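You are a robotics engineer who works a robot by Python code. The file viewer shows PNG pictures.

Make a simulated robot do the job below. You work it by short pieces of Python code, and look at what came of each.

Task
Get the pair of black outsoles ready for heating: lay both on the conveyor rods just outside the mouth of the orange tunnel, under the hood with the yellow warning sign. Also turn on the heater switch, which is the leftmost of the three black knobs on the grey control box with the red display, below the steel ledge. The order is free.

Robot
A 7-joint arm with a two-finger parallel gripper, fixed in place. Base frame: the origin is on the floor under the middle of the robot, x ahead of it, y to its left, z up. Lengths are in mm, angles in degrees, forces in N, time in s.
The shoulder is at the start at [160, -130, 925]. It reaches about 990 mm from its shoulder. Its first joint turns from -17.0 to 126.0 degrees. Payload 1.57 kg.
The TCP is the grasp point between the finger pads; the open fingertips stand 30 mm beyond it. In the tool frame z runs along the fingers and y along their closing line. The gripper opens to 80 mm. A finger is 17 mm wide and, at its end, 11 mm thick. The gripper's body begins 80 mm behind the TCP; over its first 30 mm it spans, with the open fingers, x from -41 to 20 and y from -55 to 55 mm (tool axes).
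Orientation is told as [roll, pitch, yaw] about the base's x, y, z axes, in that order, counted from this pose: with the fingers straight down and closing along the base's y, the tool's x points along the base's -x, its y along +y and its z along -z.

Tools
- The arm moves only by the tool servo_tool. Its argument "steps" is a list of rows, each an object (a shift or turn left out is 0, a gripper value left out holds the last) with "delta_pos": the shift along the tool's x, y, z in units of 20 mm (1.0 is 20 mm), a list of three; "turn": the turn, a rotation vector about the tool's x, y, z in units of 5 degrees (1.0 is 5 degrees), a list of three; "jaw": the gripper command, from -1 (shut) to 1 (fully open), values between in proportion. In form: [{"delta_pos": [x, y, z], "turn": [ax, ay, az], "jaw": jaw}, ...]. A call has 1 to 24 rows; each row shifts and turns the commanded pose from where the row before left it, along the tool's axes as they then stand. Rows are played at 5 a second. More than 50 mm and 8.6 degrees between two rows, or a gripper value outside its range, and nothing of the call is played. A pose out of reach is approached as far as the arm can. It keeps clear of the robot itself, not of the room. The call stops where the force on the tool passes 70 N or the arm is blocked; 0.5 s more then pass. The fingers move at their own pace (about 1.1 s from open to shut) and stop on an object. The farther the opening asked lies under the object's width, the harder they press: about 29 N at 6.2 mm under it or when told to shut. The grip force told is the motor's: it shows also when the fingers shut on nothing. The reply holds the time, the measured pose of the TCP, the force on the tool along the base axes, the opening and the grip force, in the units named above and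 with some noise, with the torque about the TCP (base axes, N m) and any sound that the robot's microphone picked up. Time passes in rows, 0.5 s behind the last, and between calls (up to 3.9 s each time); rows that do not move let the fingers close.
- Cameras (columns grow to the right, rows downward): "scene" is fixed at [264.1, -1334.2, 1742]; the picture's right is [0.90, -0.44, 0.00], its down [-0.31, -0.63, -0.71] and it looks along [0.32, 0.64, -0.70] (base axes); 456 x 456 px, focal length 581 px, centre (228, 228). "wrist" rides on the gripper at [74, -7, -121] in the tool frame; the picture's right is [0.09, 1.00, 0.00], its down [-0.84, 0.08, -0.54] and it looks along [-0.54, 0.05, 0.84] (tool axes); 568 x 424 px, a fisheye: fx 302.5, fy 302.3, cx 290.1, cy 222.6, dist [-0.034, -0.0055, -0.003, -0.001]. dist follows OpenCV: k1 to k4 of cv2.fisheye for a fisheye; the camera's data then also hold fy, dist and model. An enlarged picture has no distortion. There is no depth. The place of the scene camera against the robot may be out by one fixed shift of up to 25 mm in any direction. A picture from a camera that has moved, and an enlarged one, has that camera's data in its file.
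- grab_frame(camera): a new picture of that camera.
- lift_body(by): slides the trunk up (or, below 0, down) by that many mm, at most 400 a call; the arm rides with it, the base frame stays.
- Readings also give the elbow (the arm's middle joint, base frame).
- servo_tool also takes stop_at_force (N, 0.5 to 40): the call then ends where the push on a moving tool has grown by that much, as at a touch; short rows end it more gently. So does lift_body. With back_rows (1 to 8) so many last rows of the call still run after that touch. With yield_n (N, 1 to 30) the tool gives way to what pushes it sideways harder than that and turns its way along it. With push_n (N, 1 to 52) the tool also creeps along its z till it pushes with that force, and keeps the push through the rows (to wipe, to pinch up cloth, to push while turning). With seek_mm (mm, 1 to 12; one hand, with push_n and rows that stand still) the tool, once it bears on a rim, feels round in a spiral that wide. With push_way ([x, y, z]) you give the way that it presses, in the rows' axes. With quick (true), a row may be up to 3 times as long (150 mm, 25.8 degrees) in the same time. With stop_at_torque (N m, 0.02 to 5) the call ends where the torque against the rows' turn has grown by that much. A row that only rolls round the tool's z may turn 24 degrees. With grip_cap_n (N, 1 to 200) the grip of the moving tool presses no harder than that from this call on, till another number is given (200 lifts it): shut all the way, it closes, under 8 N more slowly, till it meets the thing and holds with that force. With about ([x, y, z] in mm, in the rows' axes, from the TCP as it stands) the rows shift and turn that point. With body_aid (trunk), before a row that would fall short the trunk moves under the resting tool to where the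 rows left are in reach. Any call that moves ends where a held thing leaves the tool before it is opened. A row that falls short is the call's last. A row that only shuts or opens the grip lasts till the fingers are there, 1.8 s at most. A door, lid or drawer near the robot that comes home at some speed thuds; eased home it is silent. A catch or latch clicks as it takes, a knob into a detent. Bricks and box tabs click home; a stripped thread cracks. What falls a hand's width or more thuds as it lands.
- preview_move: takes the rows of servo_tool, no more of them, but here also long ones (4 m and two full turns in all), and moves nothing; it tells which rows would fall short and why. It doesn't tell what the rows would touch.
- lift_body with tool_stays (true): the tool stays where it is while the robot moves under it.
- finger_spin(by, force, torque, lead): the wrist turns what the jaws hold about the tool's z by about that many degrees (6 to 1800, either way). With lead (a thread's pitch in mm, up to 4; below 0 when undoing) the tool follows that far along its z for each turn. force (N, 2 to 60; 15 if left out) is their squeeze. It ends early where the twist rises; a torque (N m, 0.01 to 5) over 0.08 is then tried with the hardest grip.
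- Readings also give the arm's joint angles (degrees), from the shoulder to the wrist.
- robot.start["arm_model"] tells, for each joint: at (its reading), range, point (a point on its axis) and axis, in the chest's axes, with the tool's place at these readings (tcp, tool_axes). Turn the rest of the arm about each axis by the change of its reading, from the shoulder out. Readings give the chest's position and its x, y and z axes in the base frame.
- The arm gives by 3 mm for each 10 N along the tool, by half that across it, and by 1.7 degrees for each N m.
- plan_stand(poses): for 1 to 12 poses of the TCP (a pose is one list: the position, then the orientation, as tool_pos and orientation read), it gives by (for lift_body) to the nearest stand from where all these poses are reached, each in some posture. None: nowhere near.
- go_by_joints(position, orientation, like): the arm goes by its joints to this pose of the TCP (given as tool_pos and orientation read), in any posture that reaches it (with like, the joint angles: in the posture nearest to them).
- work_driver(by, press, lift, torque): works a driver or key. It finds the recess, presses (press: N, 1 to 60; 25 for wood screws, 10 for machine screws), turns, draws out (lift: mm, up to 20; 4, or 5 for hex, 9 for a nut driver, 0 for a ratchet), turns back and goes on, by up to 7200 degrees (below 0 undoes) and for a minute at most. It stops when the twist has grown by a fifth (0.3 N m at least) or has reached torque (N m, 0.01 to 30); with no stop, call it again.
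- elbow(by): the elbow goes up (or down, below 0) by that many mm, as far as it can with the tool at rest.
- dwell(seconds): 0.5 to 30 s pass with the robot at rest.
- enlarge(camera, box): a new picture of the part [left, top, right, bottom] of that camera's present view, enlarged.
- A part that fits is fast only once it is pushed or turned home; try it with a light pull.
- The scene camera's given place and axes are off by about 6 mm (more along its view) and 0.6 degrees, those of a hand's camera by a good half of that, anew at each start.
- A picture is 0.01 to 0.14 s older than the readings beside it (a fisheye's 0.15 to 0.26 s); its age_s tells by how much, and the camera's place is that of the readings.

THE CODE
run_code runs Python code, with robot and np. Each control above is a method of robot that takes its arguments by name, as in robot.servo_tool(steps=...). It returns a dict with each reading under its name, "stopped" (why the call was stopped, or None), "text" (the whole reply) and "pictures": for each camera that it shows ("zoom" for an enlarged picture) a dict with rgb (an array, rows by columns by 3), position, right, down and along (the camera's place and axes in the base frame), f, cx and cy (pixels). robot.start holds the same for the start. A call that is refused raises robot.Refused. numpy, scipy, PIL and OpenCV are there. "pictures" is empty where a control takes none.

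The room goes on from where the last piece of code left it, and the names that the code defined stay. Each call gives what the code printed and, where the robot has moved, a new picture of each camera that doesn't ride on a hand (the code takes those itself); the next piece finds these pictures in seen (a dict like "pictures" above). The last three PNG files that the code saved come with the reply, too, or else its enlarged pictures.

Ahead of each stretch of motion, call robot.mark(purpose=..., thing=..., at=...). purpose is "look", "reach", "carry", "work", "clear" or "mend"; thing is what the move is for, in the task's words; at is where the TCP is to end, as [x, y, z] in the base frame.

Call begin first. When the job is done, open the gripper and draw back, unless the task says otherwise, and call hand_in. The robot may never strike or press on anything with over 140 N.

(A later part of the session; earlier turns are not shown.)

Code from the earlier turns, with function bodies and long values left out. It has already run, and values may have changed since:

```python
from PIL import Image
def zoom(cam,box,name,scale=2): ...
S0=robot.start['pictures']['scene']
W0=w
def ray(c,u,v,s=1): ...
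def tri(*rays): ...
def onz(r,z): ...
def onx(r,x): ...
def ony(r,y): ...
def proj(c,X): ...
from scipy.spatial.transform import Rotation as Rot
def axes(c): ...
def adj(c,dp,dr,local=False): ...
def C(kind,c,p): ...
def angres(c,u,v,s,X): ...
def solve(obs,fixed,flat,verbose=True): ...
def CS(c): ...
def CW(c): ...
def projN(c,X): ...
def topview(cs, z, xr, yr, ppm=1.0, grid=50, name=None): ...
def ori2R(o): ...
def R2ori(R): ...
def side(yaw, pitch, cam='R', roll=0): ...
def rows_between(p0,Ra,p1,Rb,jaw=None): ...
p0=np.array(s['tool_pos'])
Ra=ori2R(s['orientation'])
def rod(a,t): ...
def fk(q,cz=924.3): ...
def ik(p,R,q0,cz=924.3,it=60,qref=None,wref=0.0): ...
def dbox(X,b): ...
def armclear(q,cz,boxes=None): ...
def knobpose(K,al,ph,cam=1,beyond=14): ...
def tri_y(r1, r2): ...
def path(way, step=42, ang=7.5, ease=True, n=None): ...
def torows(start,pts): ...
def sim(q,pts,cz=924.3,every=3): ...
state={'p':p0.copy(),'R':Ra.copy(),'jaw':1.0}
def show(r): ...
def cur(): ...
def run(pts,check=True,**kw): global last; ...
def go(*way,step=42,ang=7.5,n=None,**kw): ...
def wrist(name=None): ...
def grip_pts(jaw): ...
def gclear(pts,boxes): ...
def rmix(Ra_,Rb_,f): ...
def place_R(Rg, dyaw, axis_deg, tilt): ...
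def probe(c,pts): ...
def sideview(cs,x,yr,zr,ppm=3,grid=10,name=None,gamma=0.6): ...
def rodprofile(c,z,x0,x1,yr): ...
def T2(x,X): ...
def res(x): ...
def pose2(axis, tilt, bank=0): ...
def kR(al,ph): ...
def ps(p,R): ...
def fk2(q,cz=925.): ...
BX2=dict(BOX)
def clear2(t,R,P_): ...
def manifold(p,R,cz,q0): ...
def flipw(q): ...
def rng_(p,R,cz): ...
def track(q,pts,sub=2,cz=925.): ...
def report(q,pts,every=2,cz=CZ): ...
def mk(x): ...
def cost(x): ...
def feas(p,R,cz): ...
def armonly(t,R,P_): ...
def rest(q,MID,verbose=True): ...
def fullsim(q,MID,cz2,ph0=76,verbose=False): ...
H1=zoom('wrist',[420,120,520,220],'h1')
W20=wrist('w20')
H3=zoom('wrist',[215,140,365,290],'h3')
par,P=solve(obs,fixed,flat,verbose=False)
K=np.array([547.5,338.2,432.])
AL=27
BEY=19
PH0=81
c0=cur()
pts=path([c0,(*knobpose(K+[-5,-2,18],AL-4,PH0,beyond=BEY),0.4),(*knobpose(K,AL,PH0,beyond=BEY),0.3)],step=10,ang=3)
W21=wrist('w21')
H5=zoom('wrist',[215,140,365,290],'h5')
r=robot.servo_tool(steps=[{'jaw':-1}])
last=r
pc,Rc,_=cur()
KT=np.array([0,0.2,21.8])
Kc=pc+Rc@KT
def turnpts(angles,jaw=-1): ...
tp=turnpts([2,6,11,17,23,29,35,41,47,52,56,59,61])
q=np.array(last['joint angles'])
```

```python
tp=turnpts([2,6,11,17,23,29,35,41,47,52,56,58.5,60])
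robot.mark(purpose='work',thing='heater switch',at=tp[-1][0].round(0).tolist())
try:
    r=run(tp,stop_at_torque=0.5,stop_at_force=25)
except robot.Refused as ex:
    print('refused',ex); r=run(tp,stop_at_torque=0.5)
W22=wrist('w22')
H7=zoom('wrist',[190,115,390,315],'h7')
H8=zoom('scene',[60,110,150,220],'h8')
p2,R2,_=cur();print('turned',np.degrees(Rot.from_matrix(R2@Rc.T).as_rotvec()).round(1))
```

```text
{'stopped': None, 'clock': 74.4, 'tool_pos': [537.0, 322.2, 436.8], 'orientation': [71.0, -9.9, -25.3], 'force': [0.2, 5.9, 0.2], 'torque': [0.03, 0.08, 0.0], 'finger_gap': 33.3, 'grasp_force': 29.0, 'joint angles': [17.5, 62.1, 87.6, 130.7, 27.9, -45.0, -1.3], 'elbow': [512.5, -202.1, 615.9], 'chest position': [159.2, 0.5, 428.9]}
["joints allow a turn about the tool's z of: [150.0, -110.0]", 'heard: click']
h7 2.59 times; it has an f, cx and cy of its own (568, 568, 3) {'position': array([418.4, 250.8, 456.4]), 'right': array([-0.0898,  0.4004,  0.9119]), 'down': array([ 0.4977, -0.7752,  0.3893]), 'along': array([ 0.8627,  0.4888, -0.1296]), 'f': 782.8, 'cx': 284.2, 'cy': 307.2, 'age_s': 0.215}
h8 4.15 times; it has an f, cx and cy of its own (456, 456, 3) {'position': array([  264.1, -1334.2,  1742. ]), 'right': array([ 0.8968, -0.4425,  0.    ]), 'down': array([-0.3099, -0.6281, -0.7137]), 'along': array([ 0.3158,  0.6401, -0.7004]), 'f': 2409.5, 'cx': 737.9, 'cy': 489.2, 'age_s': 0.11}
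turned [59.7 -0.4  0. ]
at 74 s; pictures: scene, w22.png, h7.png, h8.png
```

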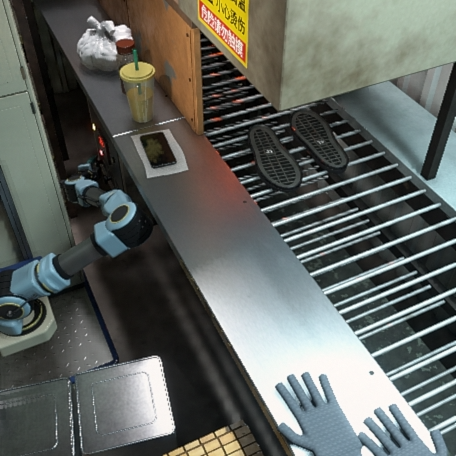

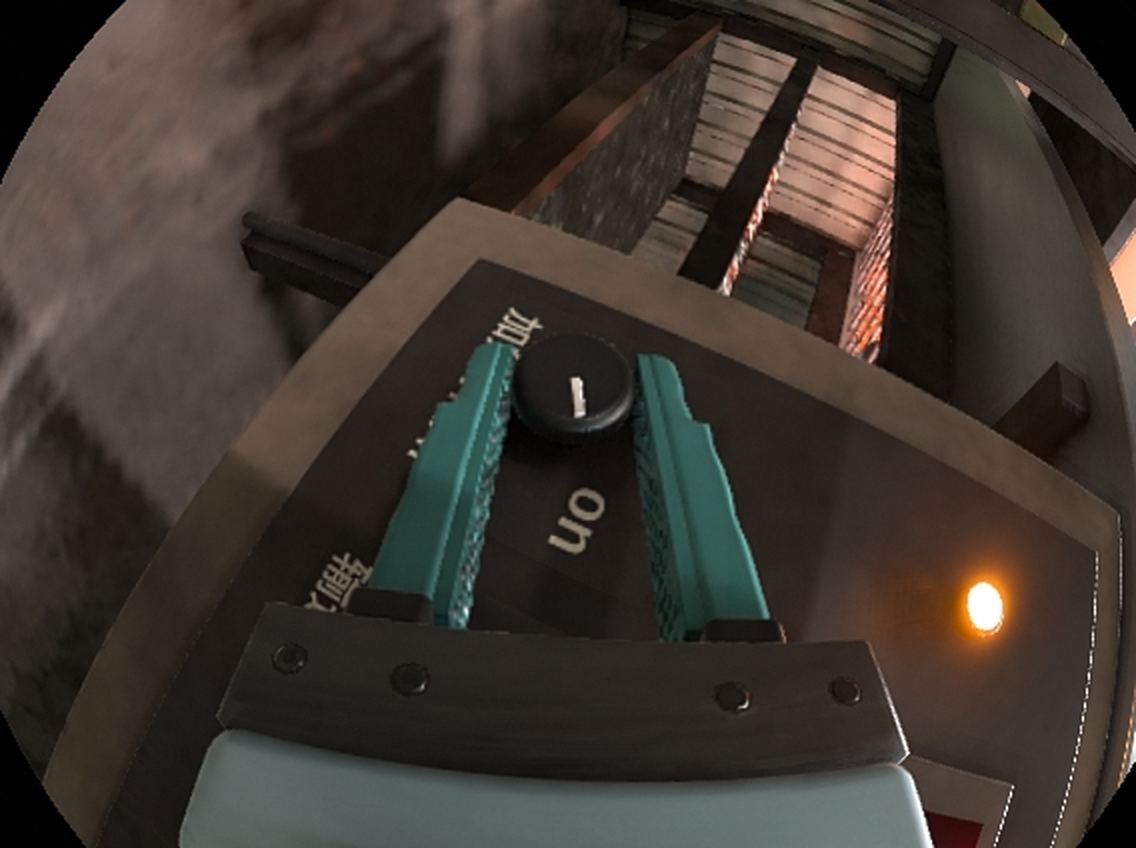

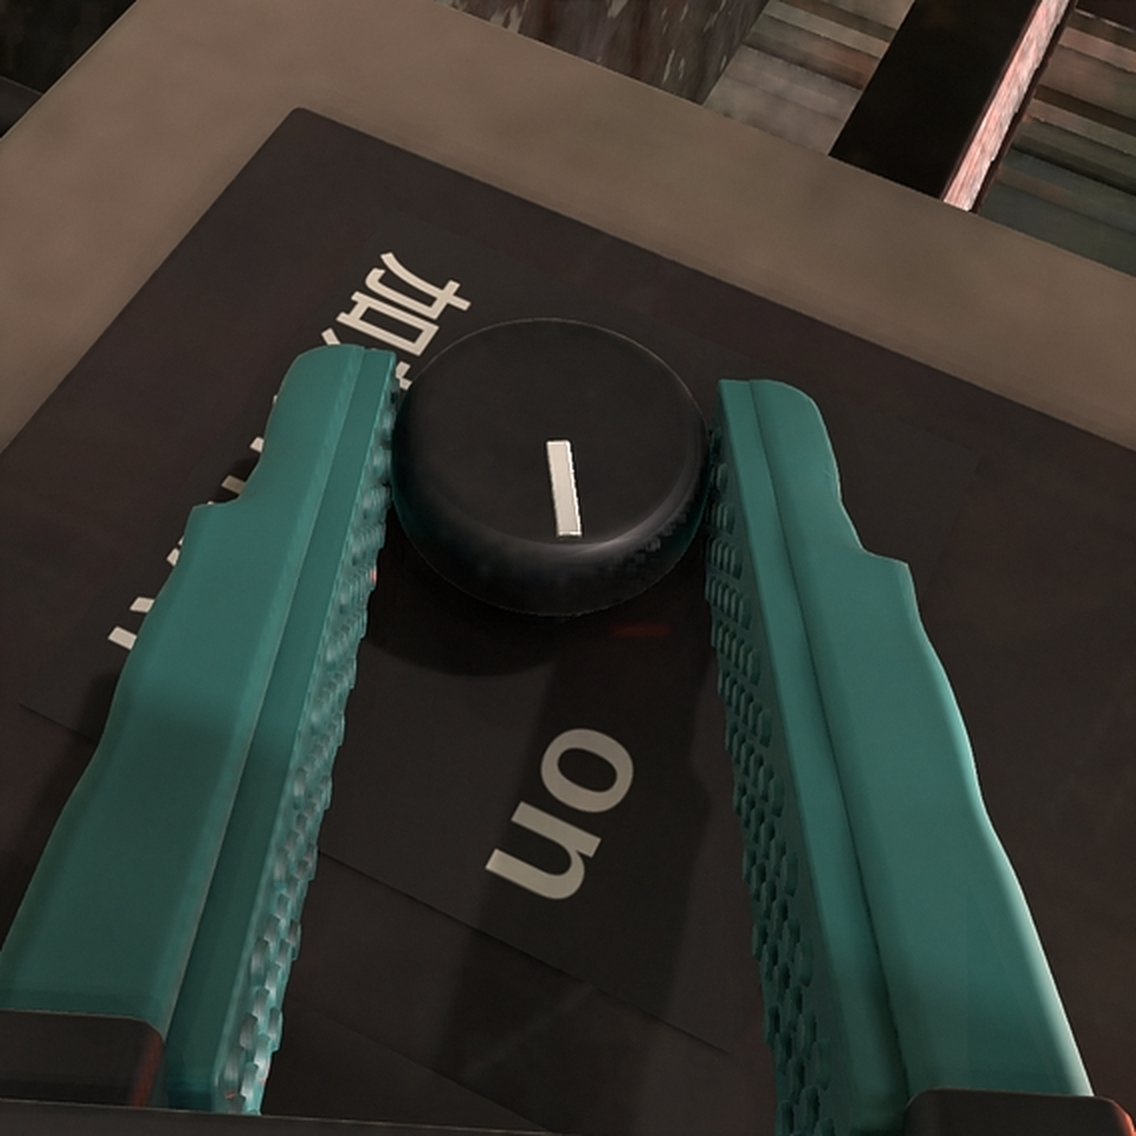

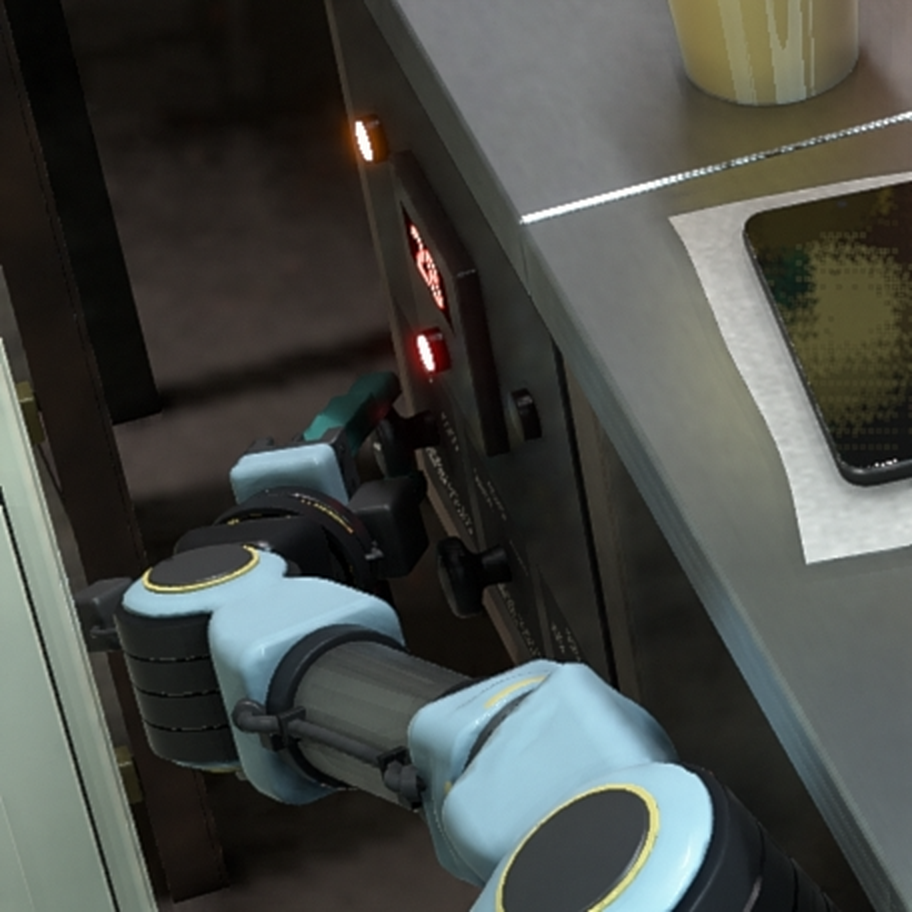

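```python
c0=cur();qn=np.array(last['joint angles']);CZ=last['chest position'][2]
END=(np.array([503,120,505.]),kR(10,24),1.0)
way=[(c0[0],c0[1],0.4),(np.array([527,310,450.]),kR(22,21),0.4),(np.array([515,275,480.]),kR(14,22),0.5),(np.array([508,200,500.]),kR(10,23),0.8),END]
pts=[(c0[0],c0[1],0.4),(c0[0],c0[1],0.4)]+path(way,step=22,ang=4)
print(len(pts),robot.preview_move(steps=torows(c0,pts))['text'])
for (o,pt) in zip(track(qn,pts,3,CZ),pts):
    c=armonly(*o[2:]);g=gclear([pt],{'knobs':([540,120,414],[580,258,449]),'lamp':([550,228,535],[570,252,558]),'disp':([559,195,505],[580,292,612]),'panel':BX2['ctl']})
    print(o[2].round(0),o[0].round(0),o[4][3].round(0),{k:int(c[k]) for k in ('cab','ledge','ctl','tins')},{k:v[0] for k,v in g.items()})
```

```text
14 every row is in reach
[537. 322. 437.] [ 17.  62.  87. 131.  28. -45.  -1.] [ 513. -199.  615.] {'cab': 9, 'ledge': 22, 'ctl': 62, 'tins': 269} {'knobs': 2, 'lamp': 20, 'disp': 22, 'panel': 9}
[537. 322. 437.] [ 17.  62.  87. 131.  28. -45.  -1.] [ 513. -199.  615.] {'cab': 9, 'ledge': 22, 'ctl': 62, 'tins': 269} {'knobs': 2, 'lamp': 20, 'disp': 22, 'panel': 9}
[533. 318. 441.] [ 19.  62.  88. 131.  29. -42.  -2.] [ 510. -208.  618.] {'cab': 12, 'ledge': 21, 'ctl': 61, 'tins': 266} {'knobs': 3, 'lamp': 17, 'disp': 23, 'panel': 14}
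[526. 308. 452.] [ 23.  61.  90. 131.  31. -36.  -3.] [ 499. -228.  628.] {'cab': 18, 'ledge': 21, 'ctl': 59, 'tins': 260} {'knobs': 5, 'lamp': 15, 'disp': 24, 'panel': 23}
[520. 293. 467.] [ 27.  58.  92. 132.  35. -28.  -5.] [ 481. -250.  646.] {'cab': 25, 'ledge': 25, 'ctl': 61, 'tins': 257} {'knobs': 5, 'lamp': 15, 'disp': 24, 'panel': 31}
[515. 276. 480.] [ 32.  55.  94. 132.  38. -19.  -6.] [ 459. -271.  664.] {'cab': 34, 'ledge': 36, 'ctl': 57, 'tins': 255} {'knobs': 13, 'lamp': 20, 'disp': 23, 'panel': 32}
[513. 257. 487.] [ 36.  53.  96. 132.  39. -15.  -7.] [ 440. -288.  676.] {'cab': 37, 'ledge': 45, 'ctl': 55, 'tins': 253} {'knobs': 14, 'lamp': 33, 'disp': 24, 'panel': 33}
[511. 237. 493.] [ 41.  51.  97. 133.  40. -10.  -7.] [ 418. -306.  687.] {'cab': 39, 'ledge': 55, 'ctl': 55, 'tins': 250} {'knobs': 14, 'lamp': 30, 'disp': 30, 'panel': 33}
[509. 215. 498.] [ 46.  49.  98. 134.  41.  -5.  -8.] [ 396. -322.  696.] {'cab': 46, 'ledge': 68, 'ctl': 58, 'tins': 248} {'knobs': 16, 'lamp': 28, 'disp': 35, 'panel': 33}
[508. 194. 501.] [ 51.  48.  99. 135.  41.  -0.  -8.] [ 375. -337.  703.] {'cab': 56, 'ledge': 79, 'ctl': 66, 'tins': 246} {'knobs': 18, 'lamp': 29, 'disp': 37, 'panel': 33}
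[506. 173. 503.] [ 56.  47. 101. 136.  41.   3.  -8.] [ 354. -350.  708.] {'cab': 66, 'ledge': 80, 'ctl': 78, 'tins': 243} {'knobs': 20, 'lamp': 32, 'disp': 39, 'panel': 35}
[505. 152. 504.] [ 61.  46. 102. 137.  41.   7.  -9.] [ 332. -362.  713.] {'cab': 79, 'ledge': 81, 'ctl': 93, 'tins': 241} {'knobs': 21, 'lamp': 44, 'disp': 40, 'panel': 36}
[504. 131. 505.] [ 66.  46. 103. 137.  40.  10.  -9.] [ 311. -373.  716.] {'cab': 94, 'ledge': 81, 'ctl': 109, 'tins': 239} {'knobs': 22, 'lamp': 61, 'disp': 45, 'panel': 37}
[503. 120. 505.] [ 68.  46. 103. 138.  39.  12.  -9.] [ 300. -378.  717.] {'cab': 102, 'ledge': 81, 'ctl': 118, 'tins': 238} {'knobs': 23, 'lamp': 70, 'disp': 51, 'panel': 38}
at 74 s; pictures: scene
```

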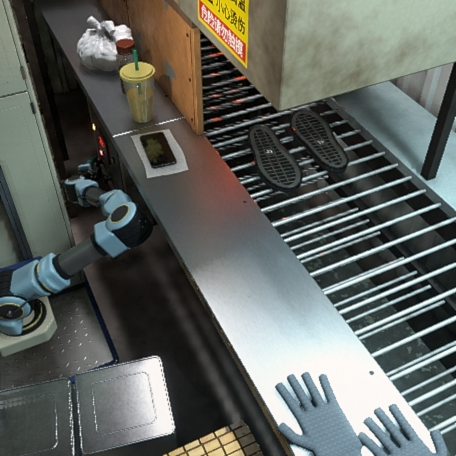

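```python
robot.mark(purpose='clear',thing='heater switch',at=END[0].tolist())
r=run(pts[1:])
W23=wrist('w23')
H9=zoom('scene',[60,100,170,230],'h9')
H10=zoom('scene',[190,60,380,250],'h10')
```

```text
{'stopped': None, 'clock': 78.6, 'tool_pos': [505.2, 118.6, 503.9], 'orientation': [66.7, -4.1, -9.3], 'force': [-0.4, -0.1, 0.3], 'torque': [-0.06, 0.0, 0.01], 'finger_gap': 79.8, 'grasp_force': 0.1, 'joint angles': [68.0, 46.8, 103.2, 137.7, 36.7, 11.4, -6.6], 'elbow': [303.8, -381.5, 710.7], 'chest position': [159.2, 0.4, 429.0]}
["joints allow a turn about the tool's z of: [220.0, -270.0]"]
h9 3.51 times; it has an f, cx and cy of its own (456, 456, 3) {'position': array([  264.1, -1334.2,  1742. ]), 'right': array([ 0.8968, -0.4425,  0.    ]), 'down': array([-0.3099, -0.6281, -0.7137]), 'along': array([ 0.3158,  0.6401, -0.7004]), 'f': 2038.8, 'cx': 624.4, 'cy': 449.0, 'age_s': 0.073}
h10 2.40 times; it has an f, cx and cy of its own (456, 456, 3) {'position': array([  264.1, -1334.2,  1742. ]), 'right': array([ 0.8968, -0.4425,  0.    ]), 'down': array([-0.3099, -0.6281, -0.7137]), 'along': array([ 0.3158,  0.6401, -0.7004]), 'f': 1394.9, 'cx': 91.2, 'cy': 403.2, 'age_s': 0.073}
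at 79 s; pictures: scene, w23.png, h9.png, h10.png
```

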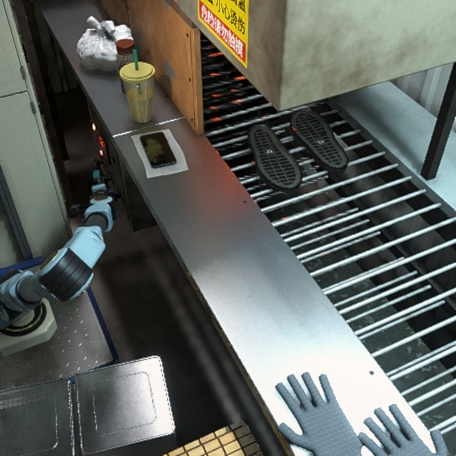

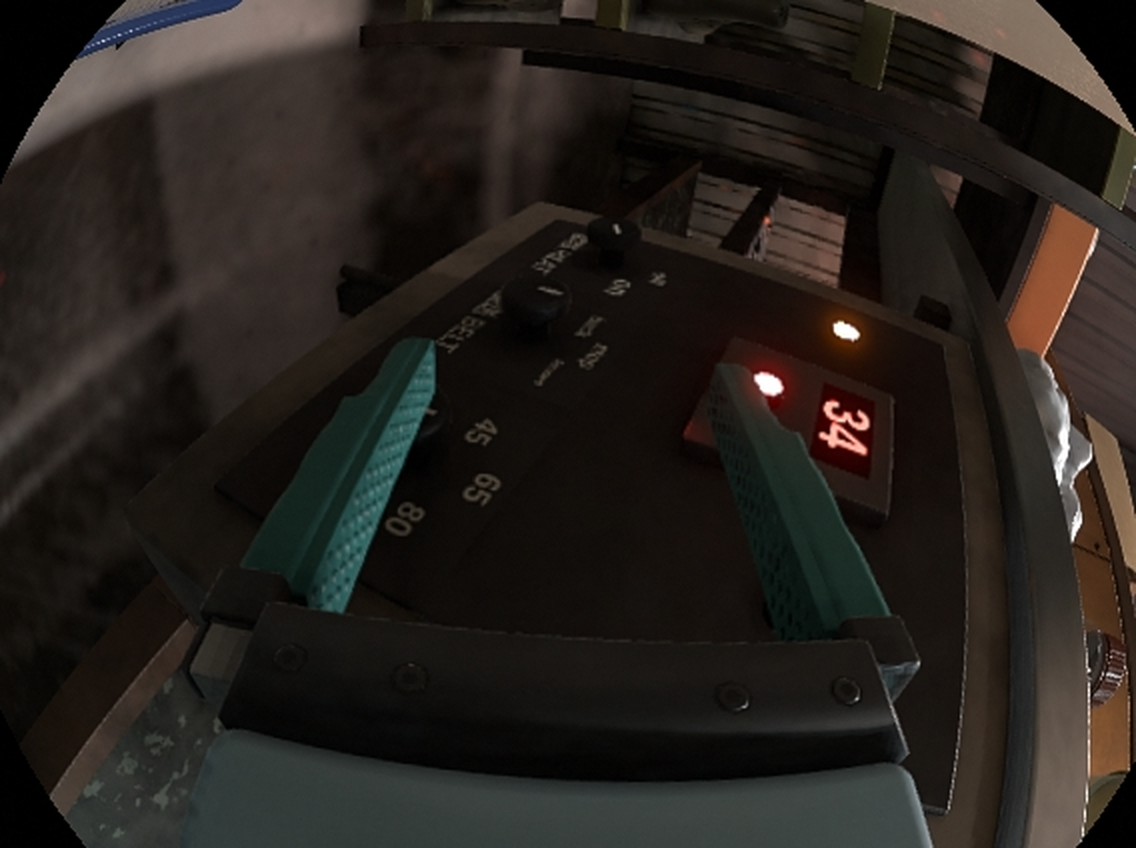

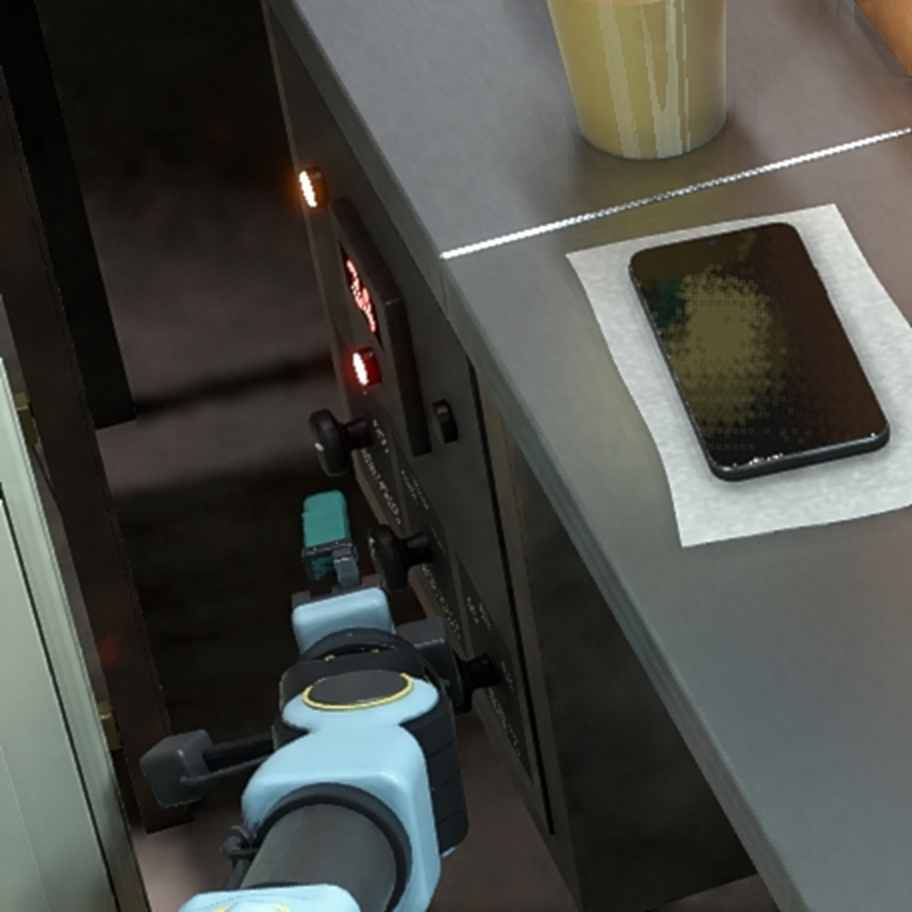

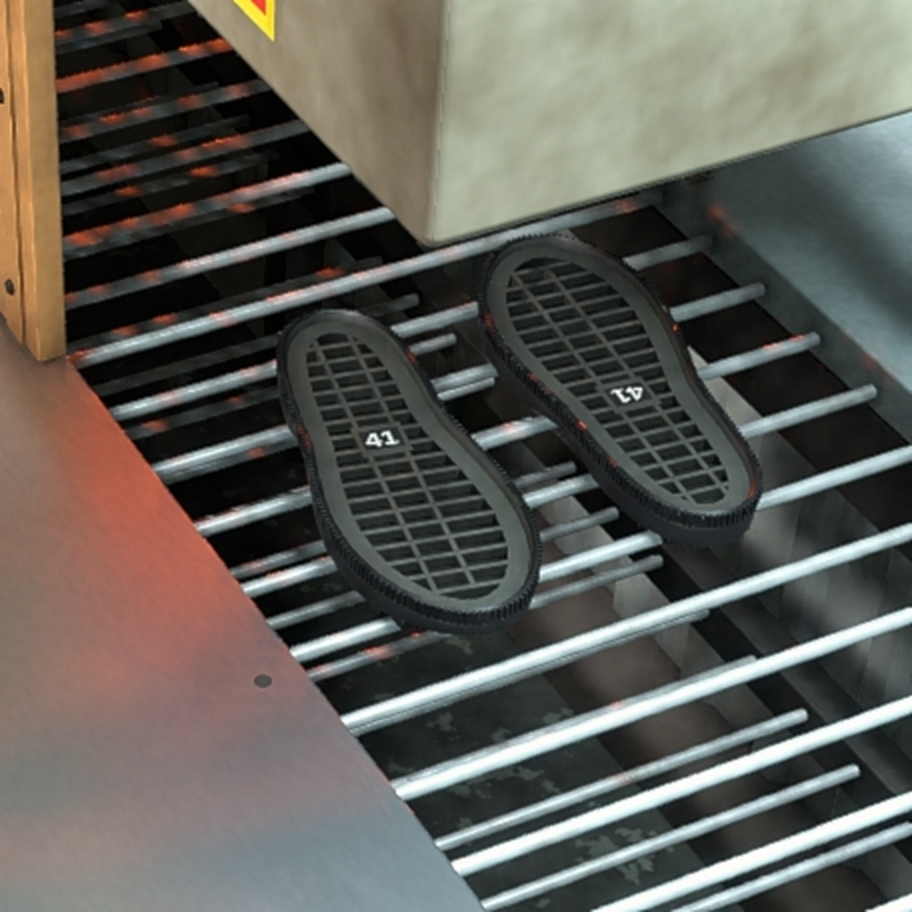

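```python
J1=robot.enlarge(camera='wrist',box=[190,90,350,250])['pictures']['zoom']
sideview([CW(W23),CW(J1)],540,(110,370),(390,480),4.5,grid=20,name='t1.png',gamma=0.55)
topview([CS(H10)],735,(760,1280),(-520,0),1.9,grid=40,name='t2.png')
now=robot.grab_frame(camera='scene')['pictures']['scene']['rgb']
Image.fromarray(np.hstack([S0['rgb'],now])).resize((1368,684),Image.LANCZOS).save('t3.png')
```

```text
at 79 s; pictures: t1.png, t2.png, t3.png
```

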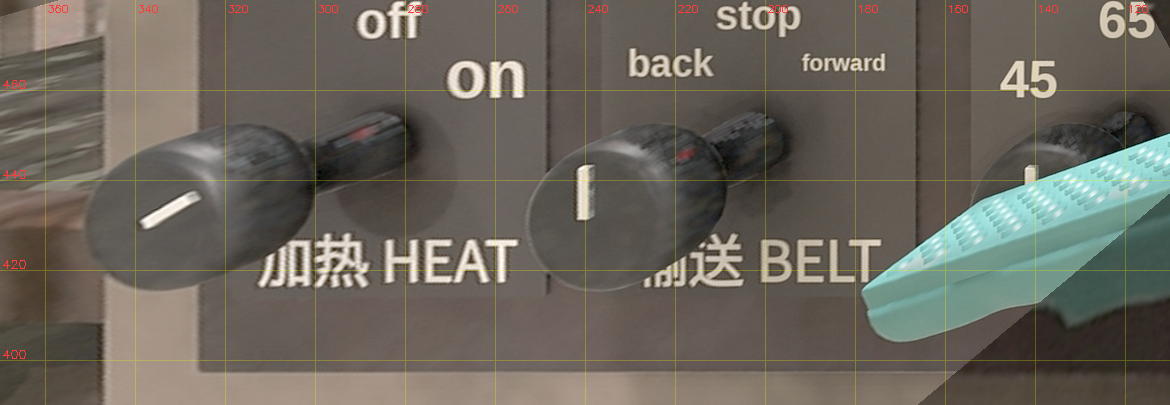

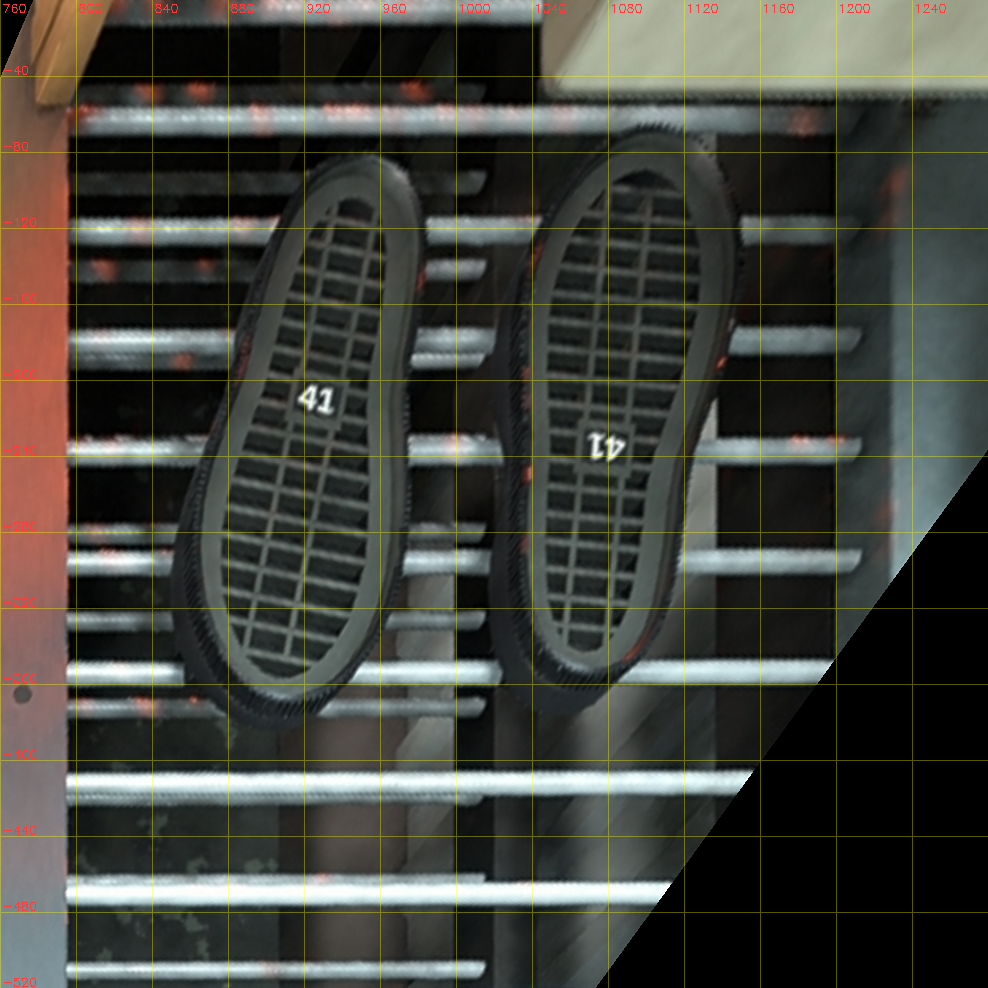

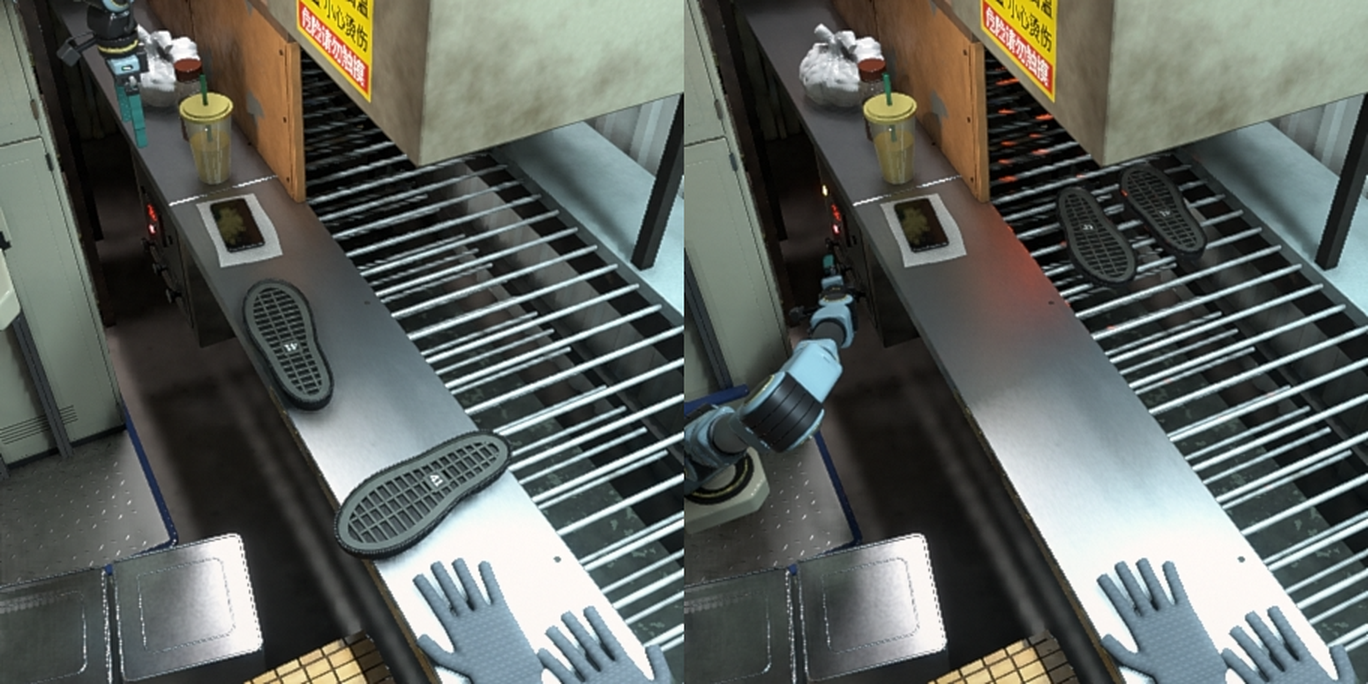

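Request:
hand_in()

```text
Handed in.
```

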